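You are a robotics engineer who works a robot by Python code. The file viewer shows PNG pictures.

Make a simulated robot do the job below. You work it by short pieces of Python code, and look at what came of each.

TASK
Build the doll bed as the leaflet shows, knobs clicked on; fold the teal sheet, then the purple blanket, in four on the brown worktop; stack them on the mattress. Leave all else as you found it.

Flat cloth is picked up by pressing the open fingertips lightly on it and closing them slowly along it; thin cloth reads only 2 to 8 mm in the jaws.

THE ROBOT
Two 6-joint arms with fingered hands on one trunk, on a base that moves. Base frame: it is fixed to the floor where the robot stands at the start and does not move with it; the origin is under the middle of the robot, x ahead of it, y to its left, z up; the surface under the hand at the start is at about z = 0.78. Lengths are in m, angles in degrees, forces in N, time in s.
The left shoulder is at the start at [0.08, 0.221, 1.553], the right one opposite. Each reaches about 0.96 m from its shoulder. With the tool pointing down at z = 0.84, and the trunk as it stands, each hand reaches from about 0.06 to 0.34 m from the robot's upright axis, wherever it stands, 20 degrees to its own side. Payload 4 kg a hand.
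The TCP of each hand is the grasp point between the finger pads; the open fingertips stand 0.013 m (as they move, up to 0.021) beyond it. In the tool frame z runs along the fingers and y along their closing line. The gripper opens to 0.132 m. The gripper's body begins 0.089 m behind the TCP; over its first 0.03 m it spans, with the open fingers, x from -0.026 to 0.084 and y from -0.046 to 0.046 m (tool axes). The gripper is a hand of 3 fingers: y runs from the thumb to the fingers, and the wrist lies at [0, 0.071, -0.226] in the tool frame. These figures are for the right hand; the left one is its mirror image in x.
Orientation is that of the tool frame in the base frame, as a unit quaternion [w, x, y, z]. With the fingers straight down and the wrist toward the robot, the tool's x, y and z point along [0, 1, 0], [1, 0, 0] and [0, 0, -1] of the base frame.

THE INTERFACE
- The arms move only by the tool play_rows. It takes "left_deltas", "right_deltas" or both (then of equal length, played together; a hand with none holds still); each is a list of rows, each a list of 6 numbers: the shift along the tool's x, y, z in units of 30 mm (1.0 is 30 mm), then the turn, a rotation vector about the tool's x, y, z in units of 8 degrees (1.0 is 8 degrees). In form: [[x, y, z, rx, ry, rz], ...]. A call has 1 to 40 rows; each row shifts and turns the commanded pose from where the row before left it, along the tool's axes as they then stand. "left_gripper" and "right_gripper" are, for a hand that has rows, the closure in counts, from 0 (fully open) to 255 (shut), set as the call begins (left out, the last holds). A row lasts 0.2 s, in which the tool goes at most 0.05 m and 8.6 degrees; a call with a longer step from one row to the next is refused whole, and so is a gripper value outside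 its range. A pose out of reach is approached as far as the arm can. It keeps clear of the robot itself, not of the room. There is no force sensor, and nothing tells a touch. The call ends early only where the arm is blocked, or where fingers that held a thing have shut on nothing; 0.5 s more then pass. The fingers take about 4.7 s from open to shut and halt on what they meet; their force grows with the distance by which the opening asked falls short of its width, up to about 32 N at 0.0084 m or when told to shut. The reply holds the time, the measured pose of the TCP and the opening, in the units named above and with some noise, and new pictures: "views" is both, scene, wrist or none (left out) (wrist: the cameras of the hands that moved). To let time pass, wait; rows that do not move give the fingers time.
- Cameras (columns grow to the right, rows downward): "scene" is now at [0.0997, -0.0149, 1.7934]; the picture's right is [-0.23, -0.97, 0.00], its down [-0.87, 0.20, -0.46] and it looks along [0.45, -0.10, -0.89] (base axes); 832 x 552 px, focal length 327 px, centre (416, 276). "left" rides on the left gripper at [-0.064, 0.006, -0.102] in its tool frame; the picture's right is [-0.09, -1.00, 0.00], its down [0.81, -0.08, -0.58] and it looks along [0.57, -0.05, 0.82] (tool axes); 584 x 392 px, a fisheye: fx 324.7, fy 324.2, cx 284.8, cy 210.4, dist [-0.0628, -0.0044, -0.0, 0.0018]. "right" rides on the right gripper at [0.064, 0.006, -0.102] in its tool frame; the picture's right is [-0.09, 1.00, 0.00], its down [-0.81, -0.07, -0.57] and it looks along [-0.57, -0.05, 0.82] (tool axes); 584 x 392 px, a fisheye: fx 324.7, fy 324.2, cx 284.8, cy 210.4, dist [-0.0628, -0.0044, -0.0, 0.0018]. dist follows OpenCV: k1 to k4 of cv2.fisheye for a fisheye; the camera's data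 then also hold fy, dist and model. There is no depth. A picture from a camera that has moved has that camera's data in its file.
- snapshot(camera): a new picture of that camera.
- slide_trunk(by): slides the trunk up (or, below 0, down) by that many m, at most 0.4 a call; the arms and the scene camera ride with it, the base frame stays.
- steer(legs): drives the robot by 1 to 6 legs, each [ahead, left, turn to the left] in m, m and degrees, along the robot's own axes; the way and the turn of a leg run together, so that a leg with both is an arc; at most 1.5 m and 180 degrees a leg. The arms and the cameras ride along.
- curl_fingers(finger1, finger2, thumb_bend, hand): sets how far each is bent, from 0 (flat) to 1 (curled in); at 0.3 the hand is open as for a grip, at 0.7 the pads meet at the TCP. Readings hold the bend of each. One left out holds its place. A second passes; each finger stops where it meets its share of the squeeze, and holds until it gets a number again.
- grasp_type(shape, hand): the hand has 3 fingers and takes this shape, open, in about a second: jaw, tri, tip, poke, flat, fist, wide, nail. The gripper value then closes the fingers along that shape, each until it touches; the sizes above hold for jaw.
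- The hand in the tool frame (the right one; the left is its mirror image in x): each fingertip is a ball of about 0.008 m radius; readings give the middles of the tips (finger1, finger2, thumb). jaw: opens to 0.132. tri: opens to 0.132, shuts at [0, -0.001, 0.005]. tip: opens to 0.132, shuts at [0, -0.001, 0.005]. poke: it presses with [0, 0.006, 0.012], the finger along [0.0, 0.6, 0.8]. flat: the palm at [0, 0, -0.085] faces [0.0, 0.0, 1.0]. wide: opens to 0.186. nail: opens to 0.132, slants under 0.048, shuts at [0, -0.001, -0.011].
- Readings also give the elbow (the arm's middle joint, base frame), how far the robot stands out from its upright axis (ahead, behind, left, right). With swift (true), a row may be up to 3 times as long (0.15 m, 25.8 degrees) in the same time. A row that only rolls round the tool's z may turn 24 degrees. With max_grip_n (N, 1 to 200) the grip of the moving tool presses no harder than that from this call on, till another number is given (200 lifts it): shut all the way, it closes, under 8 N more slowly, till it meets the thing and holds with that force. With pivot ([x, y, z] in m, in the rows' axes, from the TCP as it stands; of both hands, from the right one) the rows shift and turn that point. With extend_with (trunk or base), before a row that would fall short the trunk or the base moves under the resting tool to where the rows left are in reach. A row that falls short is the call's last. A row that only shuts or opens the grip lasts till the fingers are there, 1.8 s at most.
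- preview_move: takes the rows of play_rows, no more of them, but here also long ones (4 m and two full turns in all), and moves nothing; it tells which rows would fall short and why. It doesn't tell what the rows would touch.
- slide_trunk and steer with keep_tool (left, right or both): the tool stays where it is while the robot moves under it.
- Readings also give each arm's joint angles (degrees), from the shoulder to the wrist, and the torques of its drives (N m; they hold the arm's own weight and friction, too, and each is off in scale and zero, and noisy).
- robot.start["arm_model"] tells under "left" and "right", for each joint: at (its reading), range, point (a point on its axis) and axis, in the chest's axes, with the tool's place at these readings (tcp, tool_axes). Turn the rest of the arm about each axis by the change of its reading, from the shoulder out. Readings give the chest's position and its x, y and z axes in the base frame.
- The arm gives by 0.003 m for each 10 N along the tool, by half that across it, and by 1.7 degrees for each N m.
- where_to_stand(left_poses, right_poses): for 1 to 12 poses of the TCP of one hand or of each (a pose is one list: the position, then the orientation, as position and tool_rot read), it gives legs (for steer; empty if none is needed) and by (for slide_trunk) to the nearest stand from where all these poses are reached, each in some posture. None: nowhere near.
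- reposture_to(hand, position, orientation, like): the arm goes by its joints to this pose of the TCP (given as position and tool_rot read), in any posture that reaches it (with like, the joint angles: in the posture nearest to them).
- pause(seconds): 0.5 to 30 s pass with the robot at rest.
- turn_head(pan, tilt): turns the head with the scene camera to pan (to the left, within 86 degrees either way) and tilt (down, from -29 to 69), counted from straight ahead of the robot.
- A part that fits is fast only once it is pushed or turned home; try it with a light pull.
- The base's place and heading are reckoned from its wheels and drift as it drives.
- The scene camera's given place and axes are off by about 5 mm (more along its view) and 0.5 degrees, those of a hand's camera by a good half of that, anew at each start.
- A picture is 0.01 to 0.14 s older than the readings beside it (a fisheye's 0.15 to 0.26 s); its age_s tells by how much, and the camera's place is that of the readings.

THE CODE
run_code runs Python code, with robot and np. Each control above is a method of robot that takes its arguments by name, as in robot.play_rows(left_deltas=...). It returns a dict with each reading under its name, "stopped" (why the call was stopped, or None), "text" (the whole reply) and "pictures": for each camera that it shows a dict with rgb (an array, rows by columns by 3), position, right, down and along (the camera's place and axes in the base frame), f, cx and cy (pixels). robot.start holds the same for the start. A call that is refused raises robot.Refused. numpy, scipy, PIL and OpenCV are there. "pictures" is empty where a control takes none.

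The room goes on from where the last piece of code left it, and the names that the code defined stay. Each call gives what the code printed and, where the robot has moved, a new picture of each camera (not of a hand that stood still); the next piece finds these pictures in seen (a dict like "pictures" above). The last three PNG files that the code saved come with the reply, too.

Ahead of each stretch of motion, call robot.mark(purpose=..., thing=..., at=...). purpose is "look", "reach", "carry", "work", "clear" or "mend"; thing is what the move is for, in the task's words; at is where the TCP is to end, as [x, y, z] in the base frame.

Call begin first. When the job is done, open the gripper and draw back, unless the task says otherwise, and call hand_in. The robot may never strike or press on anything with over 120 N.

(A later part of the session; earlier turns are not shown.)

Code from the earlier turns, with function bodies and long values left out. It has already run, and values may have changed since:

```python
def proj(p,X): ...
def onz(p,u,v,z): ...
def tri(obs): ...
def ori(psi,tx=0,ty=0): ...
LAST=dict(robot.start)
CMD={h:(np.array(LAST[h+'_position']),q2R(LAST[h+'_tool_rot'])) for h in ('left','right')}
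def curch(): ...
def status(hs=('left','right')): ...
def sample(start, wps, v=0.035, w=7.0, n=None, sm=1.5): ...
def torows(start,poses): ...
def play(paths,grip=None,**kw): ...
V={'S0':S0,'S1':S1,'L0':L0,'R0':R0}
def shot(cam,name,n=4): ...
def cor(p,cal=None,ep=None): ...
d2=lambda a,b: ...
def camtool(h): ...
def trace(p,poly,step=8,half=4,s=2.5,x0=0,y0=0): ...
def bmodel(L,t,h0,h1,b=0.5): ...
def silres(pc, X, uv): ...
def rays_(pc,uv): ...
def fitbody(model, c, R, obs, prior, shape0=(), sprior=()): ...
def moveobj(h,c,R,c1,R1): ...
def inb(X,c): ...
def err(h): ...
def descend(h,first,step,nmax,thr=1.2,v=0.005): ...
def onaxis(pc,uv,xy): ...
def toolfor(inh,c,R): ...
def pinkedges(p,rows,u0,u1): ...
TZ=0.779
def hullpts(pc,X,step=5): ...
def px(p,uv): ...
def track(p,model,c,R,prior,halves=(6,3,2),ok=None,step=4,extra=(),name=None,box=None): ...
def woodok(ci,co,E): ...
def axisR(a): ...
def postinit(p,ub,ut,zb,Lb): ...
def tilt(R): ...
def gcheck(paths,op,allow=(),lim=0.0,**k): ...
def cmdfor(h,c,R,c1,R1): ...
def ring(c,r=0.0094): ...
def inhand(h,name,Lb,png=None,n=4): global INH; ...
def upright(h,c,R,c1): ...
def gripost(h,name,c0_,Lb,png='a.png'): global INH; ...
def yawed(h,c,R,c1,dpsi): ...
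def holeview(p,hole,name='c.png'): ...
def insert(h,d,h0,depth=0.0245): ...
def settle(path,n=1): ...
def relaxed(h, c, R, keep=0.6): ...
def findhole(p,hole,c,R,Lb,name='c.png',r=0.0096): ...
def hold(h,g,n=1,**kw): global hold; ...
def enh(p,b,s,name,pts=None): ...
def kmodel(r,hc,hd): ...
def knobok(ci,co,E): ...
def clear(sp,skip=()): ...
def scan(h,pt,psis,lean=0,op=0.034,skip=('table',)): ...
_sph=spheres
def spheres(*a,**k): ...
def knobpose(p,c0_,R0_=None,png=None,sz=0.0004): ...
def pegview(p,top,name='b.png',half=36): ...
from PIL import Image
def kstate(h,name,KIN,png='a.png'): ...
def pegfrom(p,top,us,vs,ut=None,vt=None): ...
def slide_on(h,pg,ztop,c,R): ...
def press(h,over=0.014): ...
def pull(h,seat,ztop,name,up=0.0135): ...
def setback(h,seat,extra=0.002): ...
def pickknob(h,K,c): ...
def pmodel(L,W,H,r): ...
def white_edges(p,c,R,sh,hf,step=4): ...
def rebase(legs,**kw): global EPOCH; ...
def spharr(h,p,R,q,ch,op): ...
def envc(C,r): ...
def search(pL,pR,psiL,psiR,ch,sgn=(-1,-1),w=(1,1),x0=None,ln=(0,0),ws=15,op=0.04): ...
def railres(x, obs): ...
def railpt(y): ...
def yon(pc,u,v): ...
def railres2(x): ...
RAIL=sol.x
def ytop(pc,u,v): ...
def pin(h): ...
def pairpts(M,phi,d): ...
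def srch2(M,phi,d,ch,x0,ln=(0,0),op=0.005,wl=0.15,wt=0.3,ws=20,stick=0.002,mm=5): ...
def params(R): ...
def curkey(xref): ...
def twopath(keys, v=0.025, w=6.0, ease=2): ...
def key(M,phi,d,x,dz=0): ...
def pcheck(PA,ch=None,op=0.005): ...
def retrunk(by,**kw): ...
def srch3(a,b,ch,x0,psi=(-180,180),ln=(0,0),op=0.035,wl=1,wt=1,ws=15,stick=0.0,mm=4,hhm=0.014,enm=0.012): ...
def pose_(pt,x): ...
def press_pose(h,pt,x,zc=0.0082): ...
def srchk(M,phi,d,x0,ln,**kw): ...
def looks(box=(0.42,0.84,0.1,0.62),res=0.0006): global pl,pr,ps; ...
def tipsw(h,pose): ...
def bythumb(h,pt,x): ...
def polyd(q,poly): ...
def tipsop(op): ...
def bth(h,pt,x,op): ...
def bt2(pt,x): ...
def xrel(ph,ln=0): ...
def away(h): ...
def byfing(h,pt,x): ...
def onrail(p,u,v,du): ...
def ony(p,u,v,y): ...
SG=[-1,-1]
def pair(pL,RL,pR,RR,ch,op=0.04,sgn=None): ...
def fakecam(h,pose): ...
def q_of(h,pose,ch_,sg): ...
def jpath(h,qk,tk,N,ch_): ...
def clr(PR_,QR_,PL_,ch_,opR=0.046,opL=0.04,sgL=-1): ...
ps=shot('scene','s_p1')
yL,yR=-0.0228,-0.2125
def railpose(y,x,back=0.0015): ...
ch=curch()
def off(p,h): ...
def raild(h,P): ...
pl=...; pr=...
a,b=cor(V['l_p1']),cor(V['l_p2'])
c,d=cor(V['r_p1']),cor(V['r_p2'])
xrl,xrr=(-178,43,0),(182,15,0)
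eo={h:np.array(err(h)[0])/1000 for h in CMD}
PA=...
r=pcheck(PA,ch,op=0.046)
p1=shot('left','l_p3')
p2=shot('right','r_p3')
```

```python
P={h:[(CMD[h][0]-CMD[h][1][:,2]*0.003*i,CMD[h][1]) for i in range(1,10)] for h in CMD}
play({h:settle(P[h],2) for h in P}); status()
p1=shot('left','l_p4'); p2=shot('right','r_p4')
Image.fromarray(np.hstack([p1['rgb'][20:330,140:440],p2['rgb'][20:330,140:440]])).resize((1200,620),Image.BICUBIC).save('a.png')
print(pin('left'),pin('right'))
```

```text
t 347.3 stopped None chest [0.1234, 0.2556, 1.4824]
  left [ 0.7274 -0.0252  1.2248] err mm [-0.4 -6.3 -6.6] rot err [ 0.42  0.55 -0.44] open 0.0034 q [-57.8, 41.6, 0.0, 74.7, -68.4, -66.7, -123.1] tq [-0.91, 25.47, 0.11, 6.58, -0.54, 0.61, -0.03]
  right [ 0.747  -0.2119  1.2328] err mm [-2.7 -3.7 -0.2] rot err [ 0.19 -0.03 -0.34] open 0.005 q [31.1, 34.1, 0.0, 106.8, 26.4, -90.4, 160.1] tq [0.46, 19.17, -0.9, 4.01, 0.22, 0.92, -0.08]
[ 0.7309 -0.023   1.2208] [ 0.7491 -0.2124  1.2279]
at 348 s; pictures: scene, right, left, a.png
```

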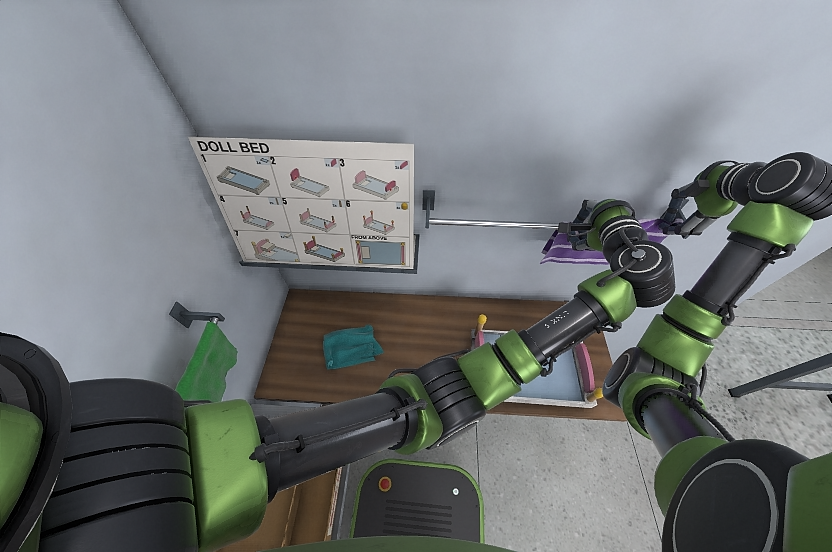

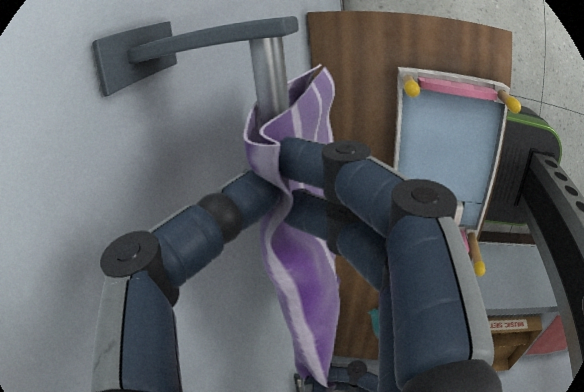

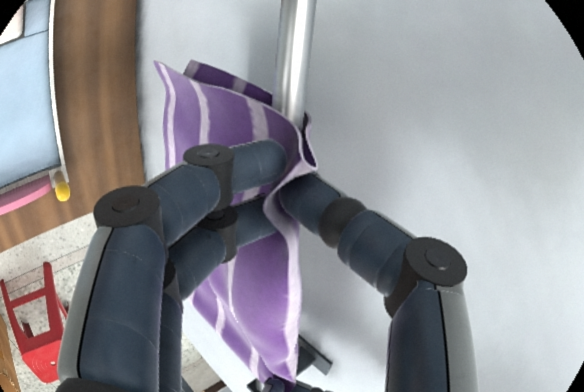

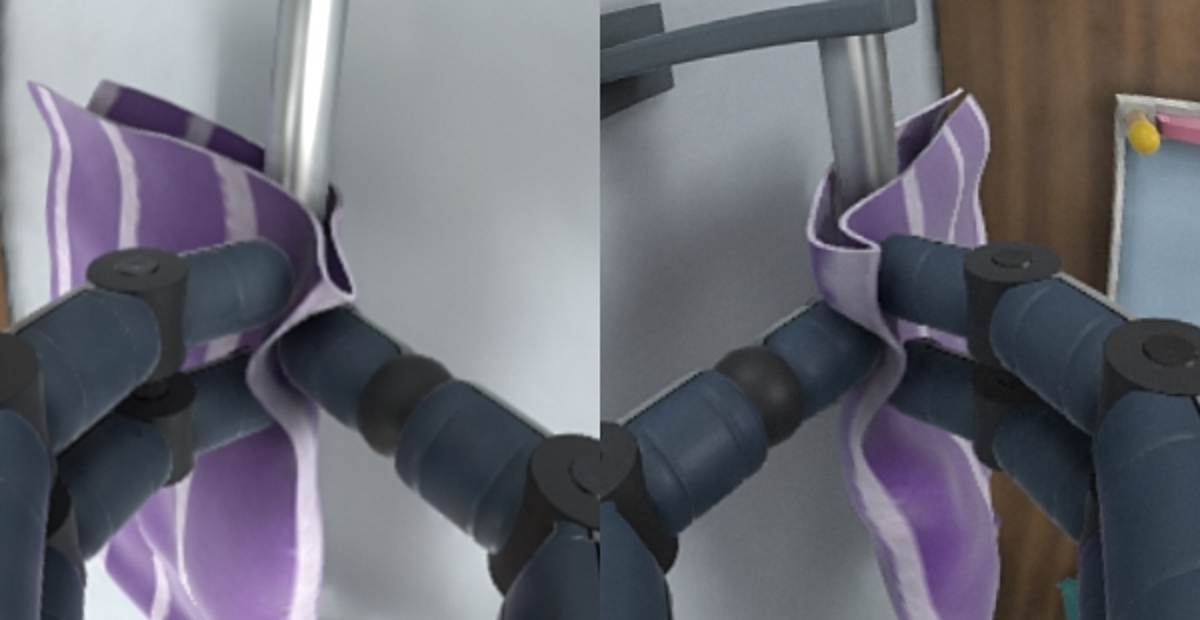

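```python
ch=curch(); k0=curkey([-178,43,0,182,15,0]); print(np.round(k0,3)); DP=0.1885
x=k0[6:].copy(); KEYS=[k0]; ph0=k0[3]
plan=[([0.705,-0.113,1.268],3,(33,17)),([0.64,-0.10,1.295],3,(22,18)),([0.595,-0.02,1.245],5,(10,12)),([0.58,0.13,1.155],13,(0,8)),([0.575,0.25,1.105],29,(-6,5)),([0.575,0.25,1.02],51,(-18,5)),([0.577,0.215,0.975],73,(-32,5)),([0.578,0.193,0.947],90,(-33,5)),
      ([0.578,0.222,0.912],91,(-30,3)),([0.577,0.256,0.879],91,(-26,2)),([0.576,0.288,0.85],91,(-22,2)),([0.574,0.33,0.814],91,(-18,3)),([0.573,0.355,0.803],91,(-15,3))]
for M,ph,ln in plan:
    a_,b_=pairpts(M,ph,DP); dph=ph-KEYS[-1][3]
    ENVSKIP={'purple'}
    x0=x+[dph,0,0,dph,0,0]; x0[1]=ln[0]; x0[2]=0
    x=srch3(a_,b_,ch,x0,psi=(-180+ph,180+ph),ln=ln,op=0.012,wl=0.05,wt=0.8,ws=9,stick=0.0005,hhm=0.016,enm=0.014,mm=5); KEYS.append(key(M,ph,DP,x))
PA=twopath(KEYS[:9],v=0.026,w=6); r=pcheck(PA,ch); print(np.round(r.T,3))
PB=twopath(KEYS[8:],v=0.018,w=6); r2=pcheck(PB,ch); print(np.round(r2.T,3))
```

```text
[   0.741   -0.113    1.229    6.086    0.19    -0.001 -178.      43.      -0.     182.      15.      -0.   ]
[ 0.7001 -0.0189  1.268 ] [ 0.7099 -0.2071  1.268 ] (0.0, 0.0, [-177.2, 33.0, 0.0, 182.8, 16.5, -0.0], 10, 0.053, 0.057)
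[ 0.6351 -0.0059  1.295 ] [ 0.6449 -0.1941  1.295 ] (0.0, 0.0, [-177.0, 22.0, 0.0, 183.1, 17.7, 0.1], 6, 0.07, 0.115)
[0.5868 0.0739 1.245 ] [ 0.6032 -0.1139  1.245 ] (0.1, 0.0, [-175.0, 10.0, 0.0, 186.0, 14.9, 1.8], 6, 0.073, 0.122)
[0.5588 0.2218 1.155 ] [0.6012 0.0382 1.155 ] (0.3, 0.0, [-167.4, 3.9, 0.4, 196.8, 12.9, 1.3], 6, 0.085, 0.094)
[0.5293 0.3324 1.105 ] [0.6207 0.1676 1.105 ] (0.3, 0.0, [-151.7, 1.1, 1.4, 211.6, 11.2, 0.4], 6, 0.091, 0.075)
[0.5018 0.3093 1.02  ] [0.6482 0.1907 1.02  ] (0.6, 0.0, [-131.4, -12.0, 6.9, 231.1, 6.6, 0.0], 6, 0.116, 0.056)
[0.4869 0.2426 0.975 ] [0.6671 0.1874 0.975 ] (0.2, 0.0, [-107.1, -39.9, 3.2, 253.0, 5.4, 0.0], 6, 0.138, 0.039)
[0.4837 0.193  0.947 ] [0.6723 0.193  0.947 ] (0.0, 0.0, [-90.0, -36.8, 0.6, 269.8, 5.8, 0.8], 6, 0.094, 0.014)
[0.4838 0.2204 0.912 ] [0.6722 0.2236 0.912 ] (0.0, 0.0, [-89.0, -30.0, -0.0, 271.0, 3.7, 0.0], 6, 0.068, 0.025)
[0.4828 0.2544 0.879 ] [0.6712 0.2576 0.879 ] (0.0, 0.0, [-89.0, -26.0, -0.0, 271.0, 2.5, 0.0], 9, 0.06, 0.046)
[0.4818 0.2864 0.85  ] [0.6702 0.2896 0.85  ] (0.0, 0.0, [-89.0, -22.0, -0.0, 271.0, 2.1, 0.0], 12, 0.054, 0.033)
[0.4798 0.3284 0.814 ] [0.6682 0.3316 0.814 ] (0.0, 0.0, [-89.0, -18.0, 0.0, 271.0, 3.5, 0.1], 17, 0.057, 0.014)
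[0.4788 0.3534 0.803 ] [0.6672 0.3566 0.803 ] (0.0, 0.0, [-89.0, -15.0, -0.0, 270.9, 7.0, 0.2], 18, 0.063, 0.014)
37 rows; margin 2.9 @20, hand-hand 0.026 @0, room 0.014 @36
[[11.794 11.179 10.184  8.961  7.328  6.006  5.451  5.405  5.678  5.935  6.045  5.051  4.414  4.194  4.374  4.918  5.768  5.088  3.891  2.931  2.867  4.299
   5.709  5.667  6.013  6.282  5.524  4.305  3.472  3.286  3.802  4.839  5.909  6.621  6.853  6.438  5.983]
 [ 0.026  0.035  0.05   0.057  0.064  0.07   0.075  0.074  0.073  0.073  0.074  0.075  0.077  0.079  0.081  0.083  0.085  0.086  0.087  0.088  0.089  0.09
   0.092  0.098  0.107  0.114  0.116  0.121  0.13   0.14   0.139  0.139  0.138  0.133  0.12   0.103  0.094]
 [ 0.017  0.033  0.053  0.074  0.099  0.117  0.124  0.126  0.126  0.126  0.124  0.121  0.116  0.109  0.104  0.099  0.096  0.093  0.09   0.086  0.081  0.078
   0.077  0.063  0.053  0.053  0.057  0.061  0.063  0.06   0.056  0.048  0.039  0.03   0.021  0.016  0.014]]
15 rows; margin 5.7 @1, hand-hand 0.054 @9, room 0.012 @12
[[ 5.855  5.696  5.787  6.415  7.473  8.682  9.817 10.88  12.052 13.536 15.21  16.69  17.67  18.094 18.263]
 [ 0.09   0.082  0.073  0.067  0.063  0.061  0.058  0.056  0.054  0.054  0.055  0.057  0.059  0.061  0.063]
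 [ 0.014  0.016  0.02   0.026  0.034  0.043  0.042  0.036  0.033  0.03   0.023  0.016  0.012  0.013  0.014]]
at 348 s; pictures: none, as the robot has not moved
```

```python
for i in (3,4,5): KEYS[i][9]+=2
KEYS[6][7]-=2; KEYS[6][8]+=1.5
PA=twopath(KEYS[:9],v=0.026,w=6); r=pcheck(PA,ch); print(np.round(r[:,0],1))
assert r[:,0].min()>2.5 and r[:,1].min()>0.01 and r[:,2].min()>0.008
play({h:settle(PA[h],3) for h in PA}); status()
looks((0.42,0.84,0.05,0.57))
Image.fromarray(np.vstack([pl['rgb'],pr['rgb']])).resize((876,1176),Image.BICUBIC).save('b.png')
```

```text
37 rows; margin 4.1 @29, hand-hand 0.026 @0, room 0.014 @36
[11.8 11.2 10.2  9.   7.3  6.   5.6  5.7  6.3  6.9  6.6  5.5  4.8  4.6  4.7  5.2  5.8  5.9  5.7  4.9  4.9  6.1  5.7  5.7  6.3  6.9  6.8  5.6  4.6  4.1  4.2
  5.   5.9  6.6  6.8  6.4  6. ]
t 356.6 stopped None chest [0.1224, 0.2586, 1.4824]
  left [0.4829 0.1933 0.9464] err mm [-0.8 -2.1 -3.8] rot err [ 0.77  0.05 -0.17] open 0.0029 q [-37.0, -3.9, 0.0, 111.2, -3.7, -109.3, -54.1] tq [-1.2, 9.64, -0.38, 6.85, 0.01, 0.26, -0.03]
  right [0.6719 0.1904 0.9525] err mm [-0.3 -2.2  1.5] rot err [ 0.1   0.15 -0.42] open 0.005 q [-7.2, 14.2, 0.0, 89.3, 45.3, -93.2, 104.6] tq [0.54, 14.21, -0.67, 5.49, 0.74, 0.2, -0.1]
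at 357 s; pictures: scene, right, left, c.png, b.png
```

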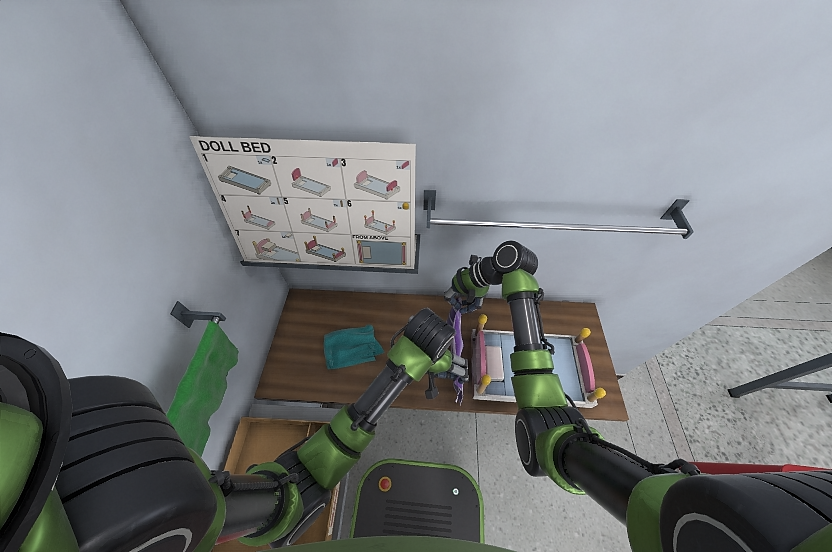

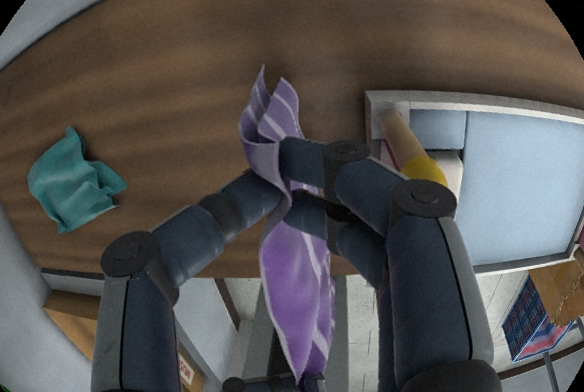

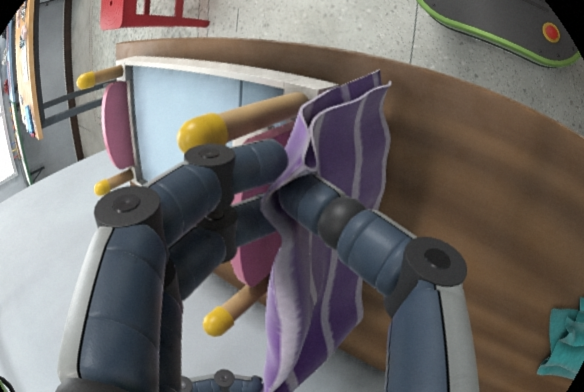

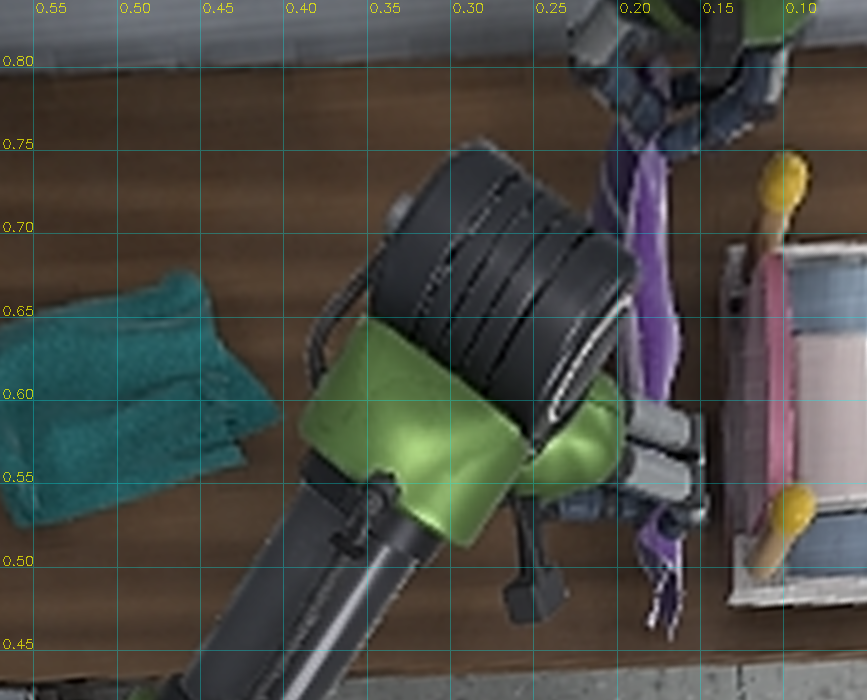

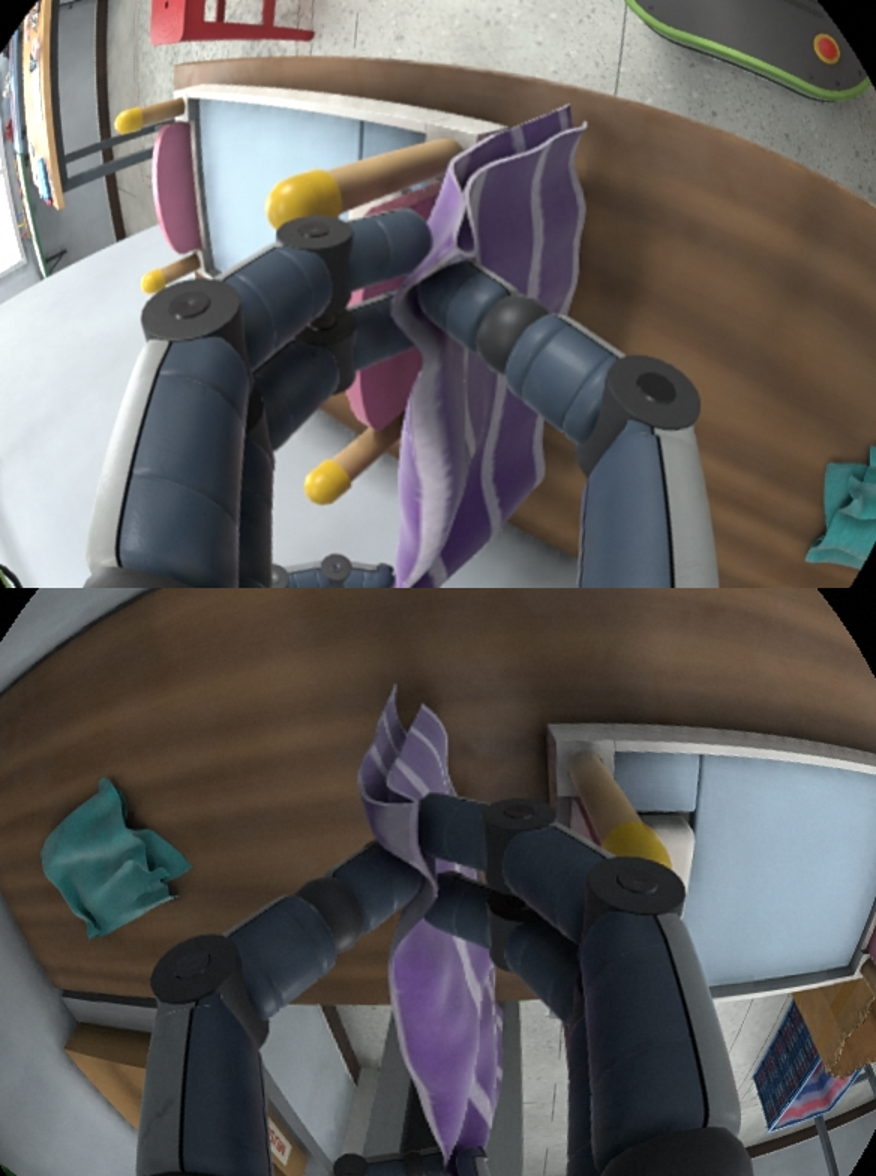

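```python
K=[KEYS[8].copy() for i in range(6)]
for k,(y,z,src) in zip(K[1:],[(0.208,0.928,9),(0.248,0.905,9),(0.287,0.868,11),(0.326,0.828,12),(0.355,0.803,13)]):
    k[:]=KEYS[src]; k[1]=y; k[2]=z; k[3]=91.5
K[1][7]=-34; K[1][10]=5.5
for k in K[1:]: k[5]=0.004
PB=twopath(K,v=0.018,w=6); r2=pcheck(PB,ch)
assert r2[:,0].min()>2.5 and r2[:,1].min()>0.01 and r2[:,2].min()>0.008
robot.mark(purpose='work',thing='purple blanket',at=[float(v) for v in PB['right'][-1][0]])
play({h:settle(PB[h],1) for h in PB}); status()
looks((0.42,0.84,0.05,0.57))
Image.fromarray(np.vstack([pl['rgb'],pr['rgb']])).resize((876,1176),Image.BICUBIC).save('b.png')
for h in CMD: print(h,np.round(tipsw(h,camtool(h)),4).tolist())
```

```text
15 rows; margin 6.0 @0, hand-hand 0.050 @8, room 0.011 @12
t 360.7 stopped None chest [0.1223, 0.2594, 1.4824]
  left [0.4779 0.3524 0.807 ] err mm [-0.9 -1.2 -1.9] rot err [ 0.63  0.35 -0.12] open 0.0029 q [-26.7, -9.9, 0.0, 95.8, -22.6, -97.9, -63.2] tq [-0.91, 6.97, 0.21, 7.1, -0.26, -0.03, 0.05]
  right [0.6685 0.3554 0.8073] err mm [ 1.3 -1.6  2.3] rot err [ 0.33 -0.15 -0.36] open 0.005 q [-25.1, 26.4, 0.0, 45.8, 50.5, -59.9, 92.5] tq [0.57, 17.75, -0.62, 5.75, 0.64, 0.22, -0.21]
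left [[0.4662, 0.3453, 0.8032], [0.4907, 0.347, 0.804], [0.4792, 0.3602, 0.8012]]
right [[0.6816, 0.3499, 0.8016], [0.6574, 0.3495, 0.8017], [0.6695, 0.3638, 0.8053]]
at 361 s; pictures: scene, right, left, c.png, b.png
```

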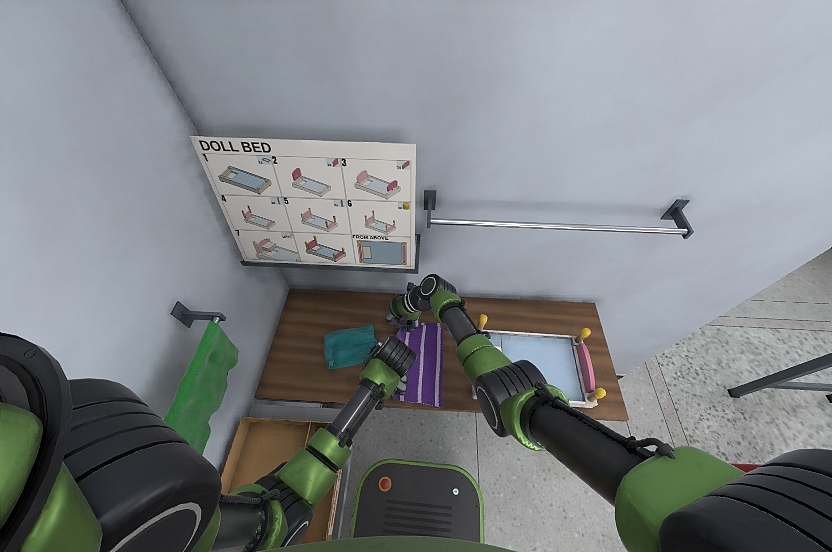

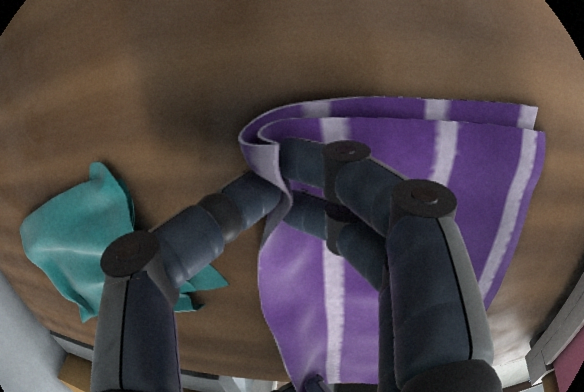

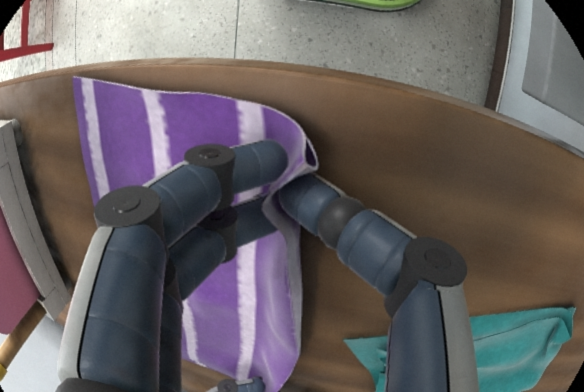

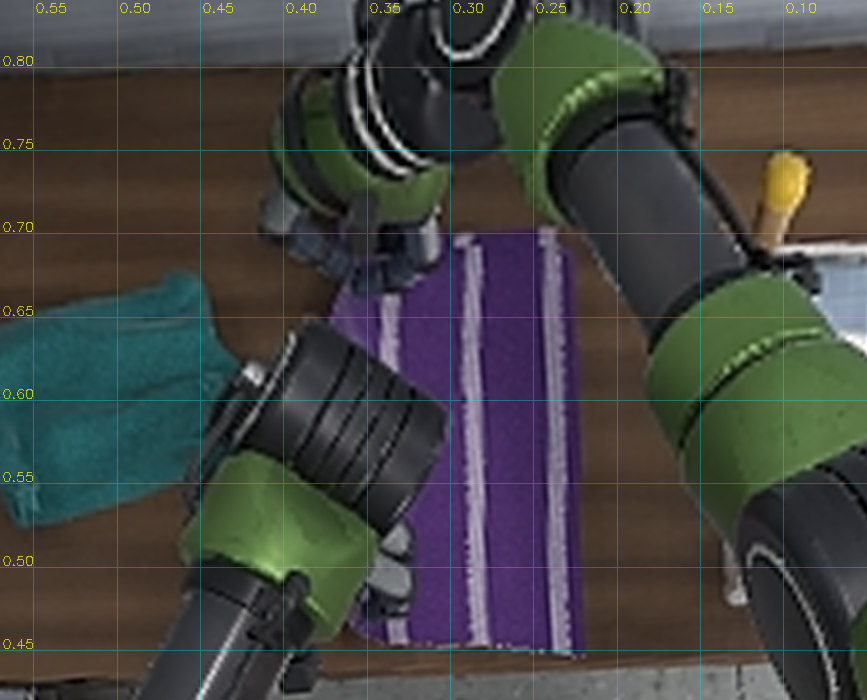

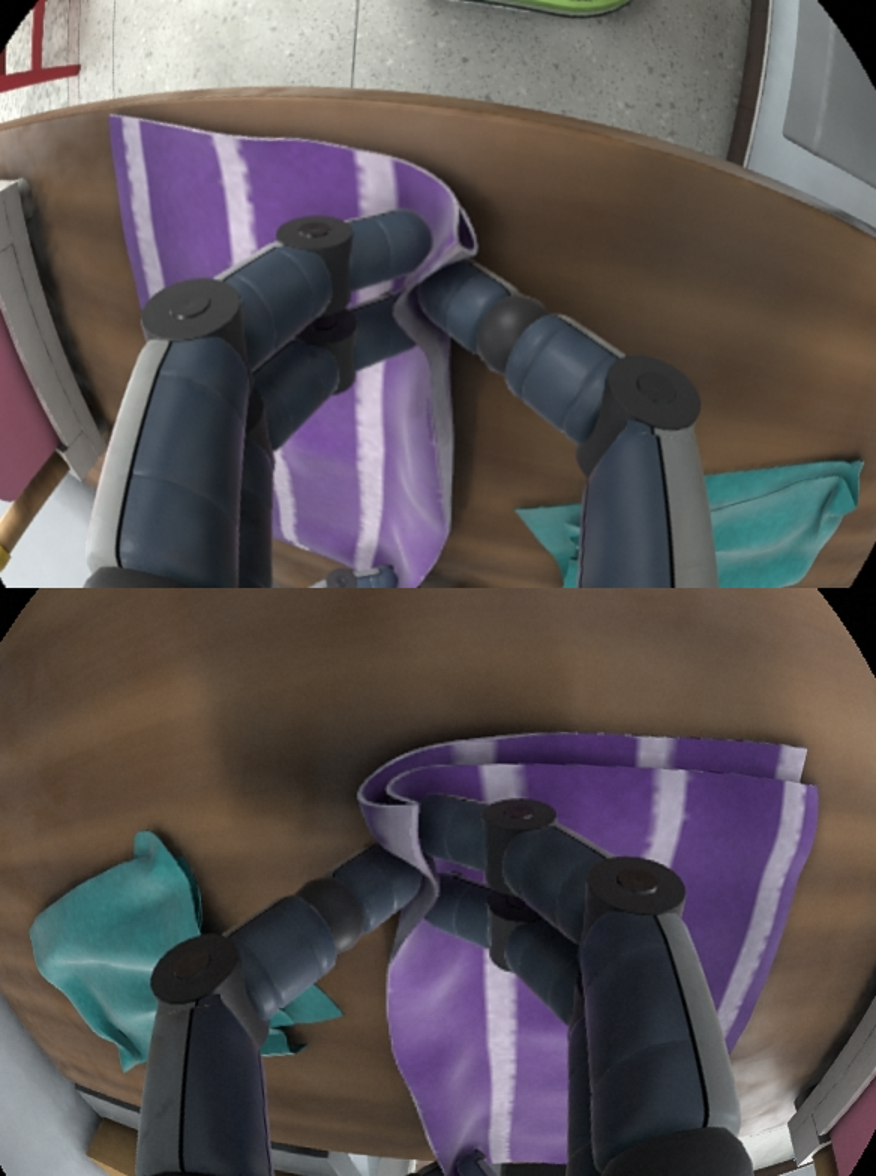

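```python
robot.mark(purpose='clear',thing='purple blanket',at=[0.655,0.31,0.88])
P0={h:sample(CMD[h],[(CMD[h][0]+[0,0.008,0],CMD[h][1])],n=2) for h in CMD}
P1={h:sample(P0[h][-1],[(P0[h][-1][0]+[0,0.010,0.001],CMD[h][1])],n=7,sm=1) for h in CMD}
P2={'left':sample(P1['left'][-1],[(P1['left'][-1][0]+[0,0.0,0.035],CMD['left'][1]),(np.array([0.485,0.385,0.875]),ori(-100,-14,2))],n=6),
    'right':sample(P1['right'][-1],[(P1['right'][-1][0]+[-0.004,-0.006,0.035],ori(271,9,0)),(np.array([0.65,0.325,0.875]),ori(268,9,0))],n=6)}
r=pcheck({h:P0[h]+P1[h]+P2[h] for h in CMD},ch,op=0.04); print(np.round(r.T,3))
```

```text
15 rows; margin 14.1 @11, hand-hand 0.062 @0, room -0.005 @10
[[18.174 18.453 18.499 18.592 18.686 18.78  18.875 18.971 19.019 17.952 15.365 14.145 14.759 15.549 15.886]
 [ 0.062  0.063  0.063  0.063  0.064  0.064  0.064  0.064  0.065  0.065  0.067  0.074  0.085  0.097  0.101]
 [ 0.012  0.009  0.009  0.008  0.006  0.005  0.004  0.003  0.003 -0.    -0.005  0.003  0.014  0.02   0.021]]
at 361 s; pictures: none, as the robot has not moved
```

```python
Rr=ori(271,9,1)
P1={'left':sample(CMD['left'],[(CMD['left'][0]+[0,0.012,0.001],CMD['left'][1])],n=8,sm=1),'right':sample(CMD['right'],[(CMD['right'][0]+[0,0.011,0.001],Rr)],n=8,sm=1)}
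best=None
for ty in (-10,10):
    P2={'left':sample(P1['left'][-1],[(P1['left'][-1][0]+[0,0.0,0.035],CMD['left'][1]),(np.array([0.485,0.385,0.875]),ori(-100,-14,2))],n=6),
    'right':sample(P1['right'][-1],[(P1['right'][-1][0]+[-0.008,-0.002,0.035],ori(271,11,ty*0.7)),(np.array([0.645,0.325,0.875]),ori(268,11,ty))],n=6)}
    r=pcheck({h:P1[h]+P2[h] for h in CMD},ch,op=0.04); print(ty,np.round(r[:,1:].T,3))
    if best is None or r[:,2].min()>best[0]: best=(r[:,2].min(),r[:,1].min(),P2)
P2=best[2]
if best[0]>0.008 and best[1]>0.01:
    play(P1,grip={'left':187,'right':187}); print(LAST['left_opening'],LAST['right_opening'])
    play({h:settle(P2[h]) for h in P2}); status()
    looks((0.42,0.84,0.05,0.57))
    Image.fromarray(np.vstack([pl['rgb'],pr['rgb']])).resize((876,1176),Image.BICUBIC).save('b.png')
```

```text
14 rows; margin 13.8 @10, hand-hand 0.061 @0, room 0.004 @9
-10 [[0.061 0.062 0.063 0.064 0.065 0.066 0.066 0.067 0.069 0.072 0.081 0.096 0.111 0.118]
 [0.015 0.015 0.015 0.015 0.015 0.015 0.015 0.015 0.011 0.004 0.007 0.014 0.016 0.017]]
14 rows; margin 13.8 @10, hand-hand 0.058 @9, room 0.014 @8
10 [[0.061 0.062 0.063 0.064 0.065 0.066 0.066 0.067 0.063 0.058 0.062 0.075 0.088 0.093]
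 [0.015 0.015 0.015 0.015 0.015 0.015 0.015 0.015 0.014 0.017 0.03  0.043 0.047 0.05 ]]
0.0351 0.0342
t 365.0 stopped None chest [0.1221, 0.2594, 1.4824]
  left [0.4852 0.3836 0.8735] err mm [ 0.2 -1.4 -1.5] rot err [ 0.38  0.46 -0.36] open 0.0351 q [-21.9, -13.0, 0.0, 109.6, -26.4, -99.8, -81.5] tq [-0.93, 5.44, 0.4, 7.43, -0.37, 0.01, 0.0]
  right [0.6453 0.3233 0.8769] err mm [ 0.3 -1.7  1.9] rot err [ 0.27  0.29 -0.22] open 0.0342 q [-23.4, 8.8, 0.0, 81.5, 46.3, -63.2, 101.5] tq [-0.01, 13.63, -0.44, 6.01, 0.5, 0.38, -0.02]
at 365 s; pictures: scene, right, left, c.png, b.png
```

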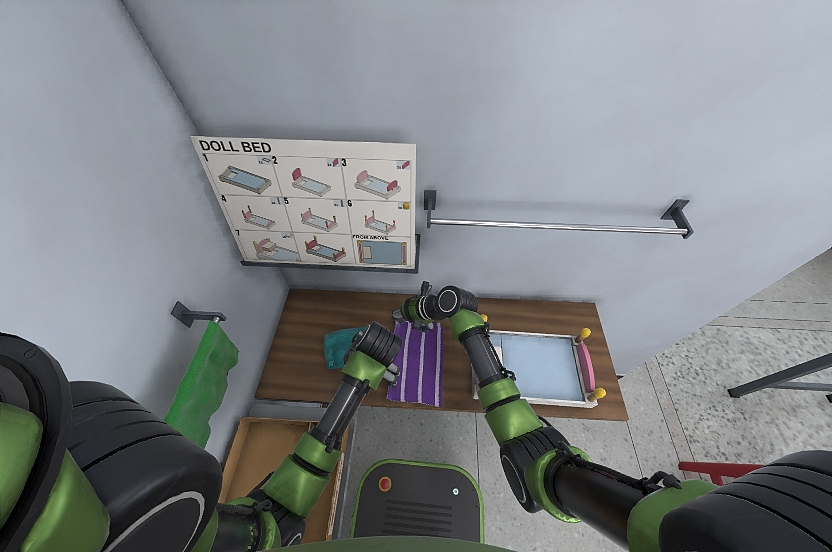

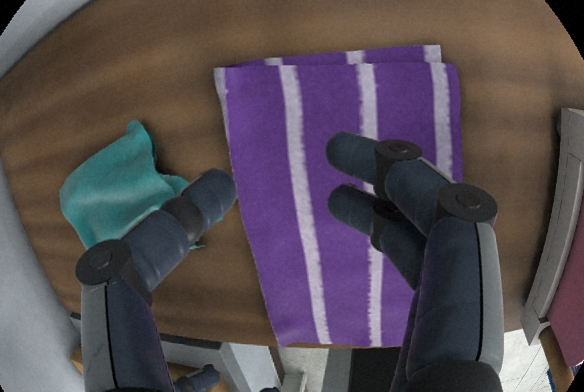

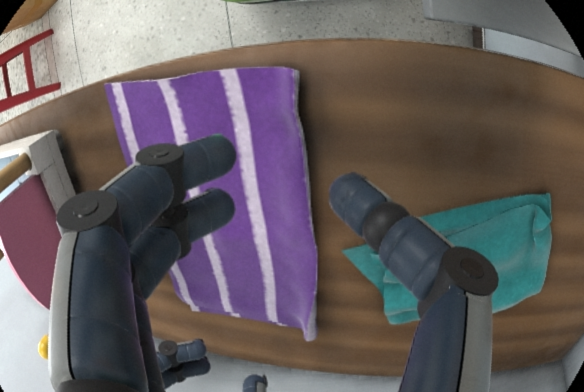

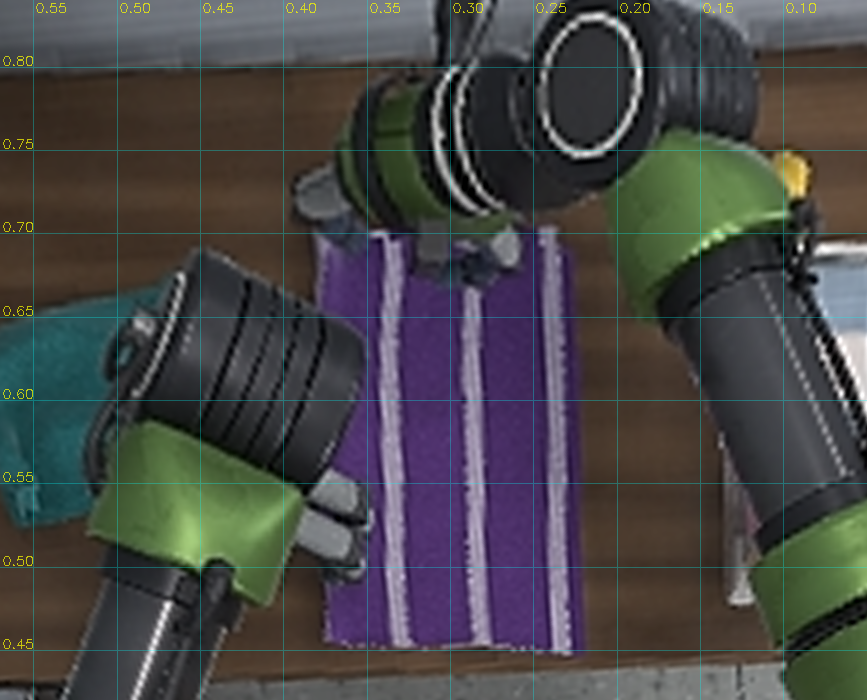

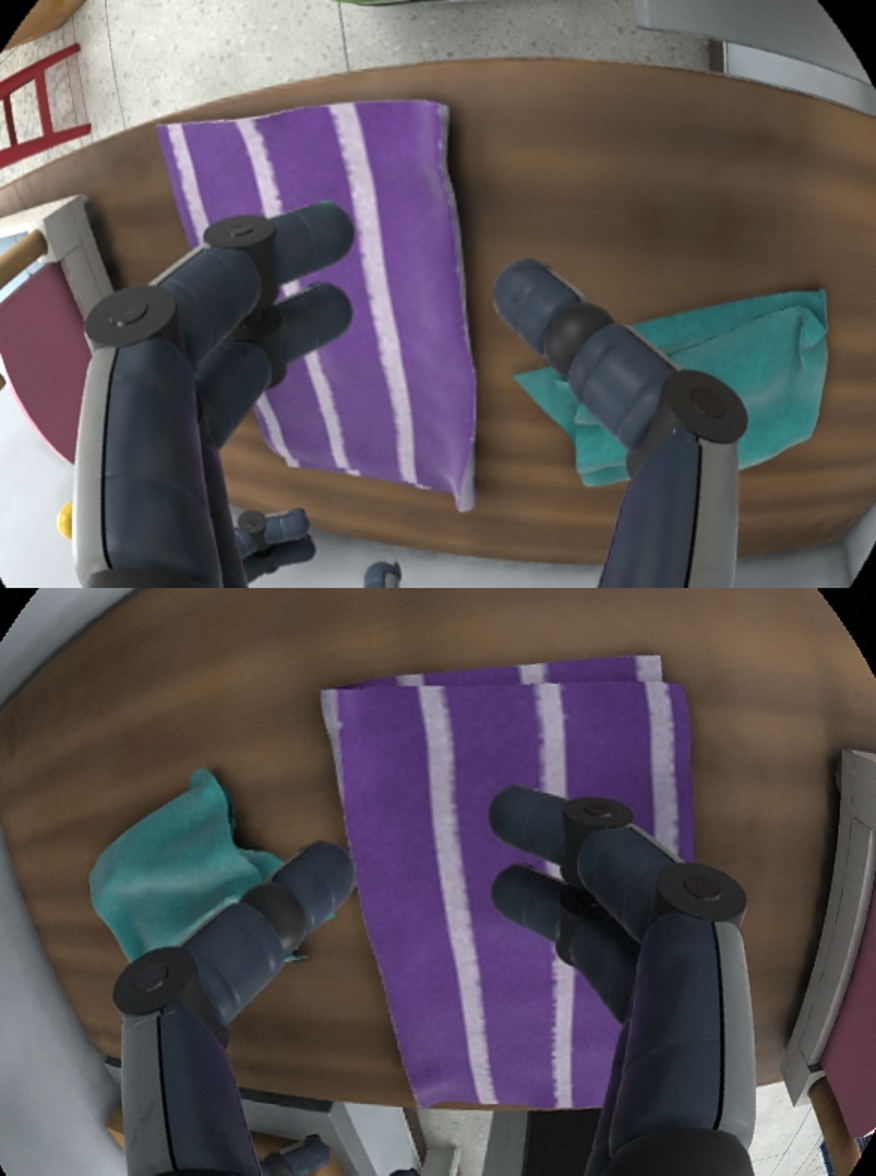

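```python
cl=cor(pl); cr=cor(pr); cs=cor(ps)
for uv in [(159,125),(240,119),(350,101),(447,103)]: print('near',np.round(onz(cl,uv[0]/1.5,uv[1]/1.5,TZ+0.004),4))
for uv in [(321,690),(430,686),(550,683),(683,685),(660,656),(535,664),(410,675),(692,830)]: print('far',np.round(onz(cr,uv[0]/1.5,(uv[1]-588)/1.5,TZ+0.004),4))
for uv in [(450,180),(463,290),(475,380),(472,470)]: print('foldline',np.round(onz(cl,uv[0]/1.5,uv[1]/1.5,TZ+0.008),4))
SG[:]=[-1,-1]; ENVSKIP={'purple'}; ch=curch()
aM,bM=np.array([0.576,0.359,TZ+0.0095]),np.array([0.576,0.255,TZ+0.0095])
xm=srch3(aM,bM,ch,[-178,0,4,185,0,-4],psi=(-180,180),ln=(-0.5,-0.5),op=0.04,wl=20,wt=3,ws=10,mm=4,hhm=0.011)
```

```text
near [0.4469 0.2235 0.783 ]
near [0.4529 0.2782 0.783 ]
near [0.4515 0.3345 0.783 ]
near [0.4547 0.3746 0.783 ]
far [0.6998 0.3824 0.783 ]
far [0.6932 0.3334 0.783 ]
far [0.6902 0.2838 0.783 ]
far [0.6899 0.2256 0.783 ]
far [0.7022 0.235  0.783 ]
far [0.6986 0.289  0.783 ]
far [0.6993 0.3412 0.783 ]
far [0.6251 0.2228 0.783 ]
foldline [0.486  0.3746 0.787 ]
foldline [0.5375 0.3777 0.787 ]
foldline [0.5906 0.3821 0.787 ]
foldline [0.6671 0.3798 0.787 ]
[0.576  0.359  0.7885] [0.576  0.255  0.7885] (0.3, 0.0, [-181.7, -0.5, 1.9, 181.7, -0.5, -1.9], 18, 0.011, 0.028)
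at 365 s; pictures: none, as the robot has not moved
```

```python
ENVSKIP={'purple'}
eR=pose_(bM+[-0.005,-0.008,0.075],xm[3:]); eL=pose_(aM+[-0.005,0.025,0.075],xm[:3])
q0=q_of('right',CMD['right'],ch,1); q1=q_of('right',eR,ch,-1); print(np.round(q0),np.round(q1))
N=20
sL=CMD['left']
PL=sample(sL,[(np.array([0.50,0.445,0.895]),ori(-135,-2,0)),(np.array([0.555,0.43,0.885]),ori(-172,0,1)),eL],n=N,sm=3)
best=None
for q2m in (-10,0,10):
  for q4m in (105,115,125):
    for q1m in (-18,-8):
      qm=np.array([q1m,q2m,0,q4m,12,-88,-20.])
      PR,QR=jpath('right',[q0,qm,q1],[0,.5,1],N,ch); PR[-1]=eR
      o=clr(PR,QR,PL,ch,opR=0.04); L_=np.linalg.norm(np.diff([p_[0] for p_ in PR],axis=0),axis=1).sum()
      print(q1m,q2m,q4m,np.round(o.min(0),3),round(L_,2))
```

```text
[-24.  10.   0.  80.  46. -63. 101.] [ -33.   -3.    0.   97.  -21.  -60. -143.]
-18 -10 105 [9.427 0.044 0.007 0.091 0.848] 0.25
-8 -10 105 [ 9.427  0.044 -0.012  0.091  0.848] 0.31
-18 -10 115 [9.427 0.044 0.032 0.091 0.854] 0.32
-8 -10 115 [9.427 0.044 0.016 0.091 0.854] 0.38
-18 -10 125 [9.427 0.044 0.018 0.091 0.854] 0.46
-8 -10 125 [9.427 0.044 0.039 0.091 0.854] 0.5
-18 0 105 [9.427 0.044 0.012 0.091 0.854] 0.34
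-8 0 105 [9.427 0.044 0.01  0.091 0.854] 0.41
-18 0 115 [9.427 0.044 0.    0.091 0.854] 0.48
-8 0 115 [9.427 0.044 0.033 0.091 0.854] 0.54
-18 0 125 [ 9.427  0.044 -0.     0.091  0.854] 0.64
-8 0 125 [ 9.427  0.044 -0.009  0.091  0.854] 0.68
-18 10 105 [ 9.427  0.044 -0.009  0.091  0.854] 0.54
-8 10 105 [ 9.427  0.044 -0.005  0.091  0.854] 0.6
-18 10 115 [ 9.427  0.044 -0.012  0.091  0.854] 0.69
-8 10 115 [ 9.427  0.044 -0.012  0.091  0.854] 0.74
-18 10 125 [ 9.427  0.044 -0.012  0.091  0.854] 0.83
-8 10 125 [ 9.427  0.044 -0.01   0.091  0.854] 0.87
at 365 s; pictures: none, as the robot has not moved
```

```python
qm=np.array([-18,-10,0,115,12,-88,-20.]); PR,QR=jpath('right',[q0,qm,q1],[0,.5,1],N,ch); PR[-1]=eR
P2={'left':sample(eL,[pose_(aM+[0,0,0.022],xm[:3])],n=4),'right':sample(eR,[pose_(bM+[0,0,0.022],xm[3:])],n=4)}
r=pcheck(P2,ch,op=0.04); print(np.abs(np.array(torows(CMD['right'],PR))).max(0))
assert r[:,0].min()>3 and r[:,1].min()>0.008 and r[:,2].min()>0.008
robot.mark(purpose='reach',thing='purple blanket',at=[float(v) for v in bM])
play({'left':PL,'right':PR},grip={'left':178,'right':178},swift=True); status()
assert not LAST['stopped'] and LAST['right_joint angles'][6]<-100
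play({h:settle(P2[h]) for h in P2}); status()
looks((0.42,0.84,0.05,0.57)); cl=cor(pl); cr=cor(pr)
for h,c in (('left',cl),('right',cr)):
    T=tipsw(h,camtool(h)); print(h,np.round(T,4).tolist(),err(h)); T[:,2]=TZ+0.004
    enh(c,(40,20,540,392),2,h[0]+'.png',pts=proj(c,T))
```

```text
4 rows; margin 10.4 @0, hand-hand 0.011 @3, room 0.033 @3
[0.5184 0.7416 0.5928 0.4542 1.2211 1.8713]
t 369.5 stopped None chest [0.1216, 0.2592, 1.4824]
  left [0.5709 0.3819 0.8659] err mm [-0.1 -2.2 -1.6] rot err [ 0.89  0.11 -0.29] open 0.0395 q [-16.9, -10.0, 0.0, 104.1, -10.4, -55.9, -161.8] tq [-0.99, 8.23, -0.01, 6.56, -0.07, 0.41, -0.07]
  right [0.5717 0.2456 0.8695] err mm [ 0.7 -1.3  2. ] rot err [ 0.25 -0.03 -0.04] open 0.0393 q [-33.1, -3.3, 0.0, 98.0, -20.9, -60.4, -142.9] tq [0.13, 9.19, -0.88, 5.94, -0.45, 0.73, -0.14]
t 370.7 stopped None chest [0.1217, 0.2591, 1.4824]
  left [0.5758 0.357  0.8122] err mm [-0.2 -2.1 -2.3] rot err [ 0.81  0.19 -0.29] open 0.0395 q [-20.7, -7.2, 0.0, 92.4, -14.9, -48.2, -154.5] tq [-1.71, 7.69, 0.32, 7.13, -0.13, 0.59, -0.03]
  right [0.5757 0.2535 0.816 ] err mm [-0.3 -1.4  1.5] rot err [ 0.25 -0.03 -0.2 ] open 0.0393 q [-33.8, -1.1, 0.0, 86.7, -23.6, -52.4, -137.9] tq [-0.36, 9.76, -0.62, 5.7, -0.34, 0.61, -0.05]
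left [[0.5483, 0.3715, 0.8058], [0.5476, 0.3475, 0.8051], [0.605, 0.3579, 0.8067]] (array([ 0.2, -0.3, -3.4]), array([ 0.75,  0.28, -0.23]))
right [[0.5483, 0.2414, 0.8095], [0.5483, 0.2649, 0.8113], [0.605, 0.254, 0.8112]] (array([ 0.5, -1.9,  0.7]), array([ 0.14,  0.11, -0.2 ]))
at 371 s; pictures: scene, right, left, c.png, l.png, r.png
```

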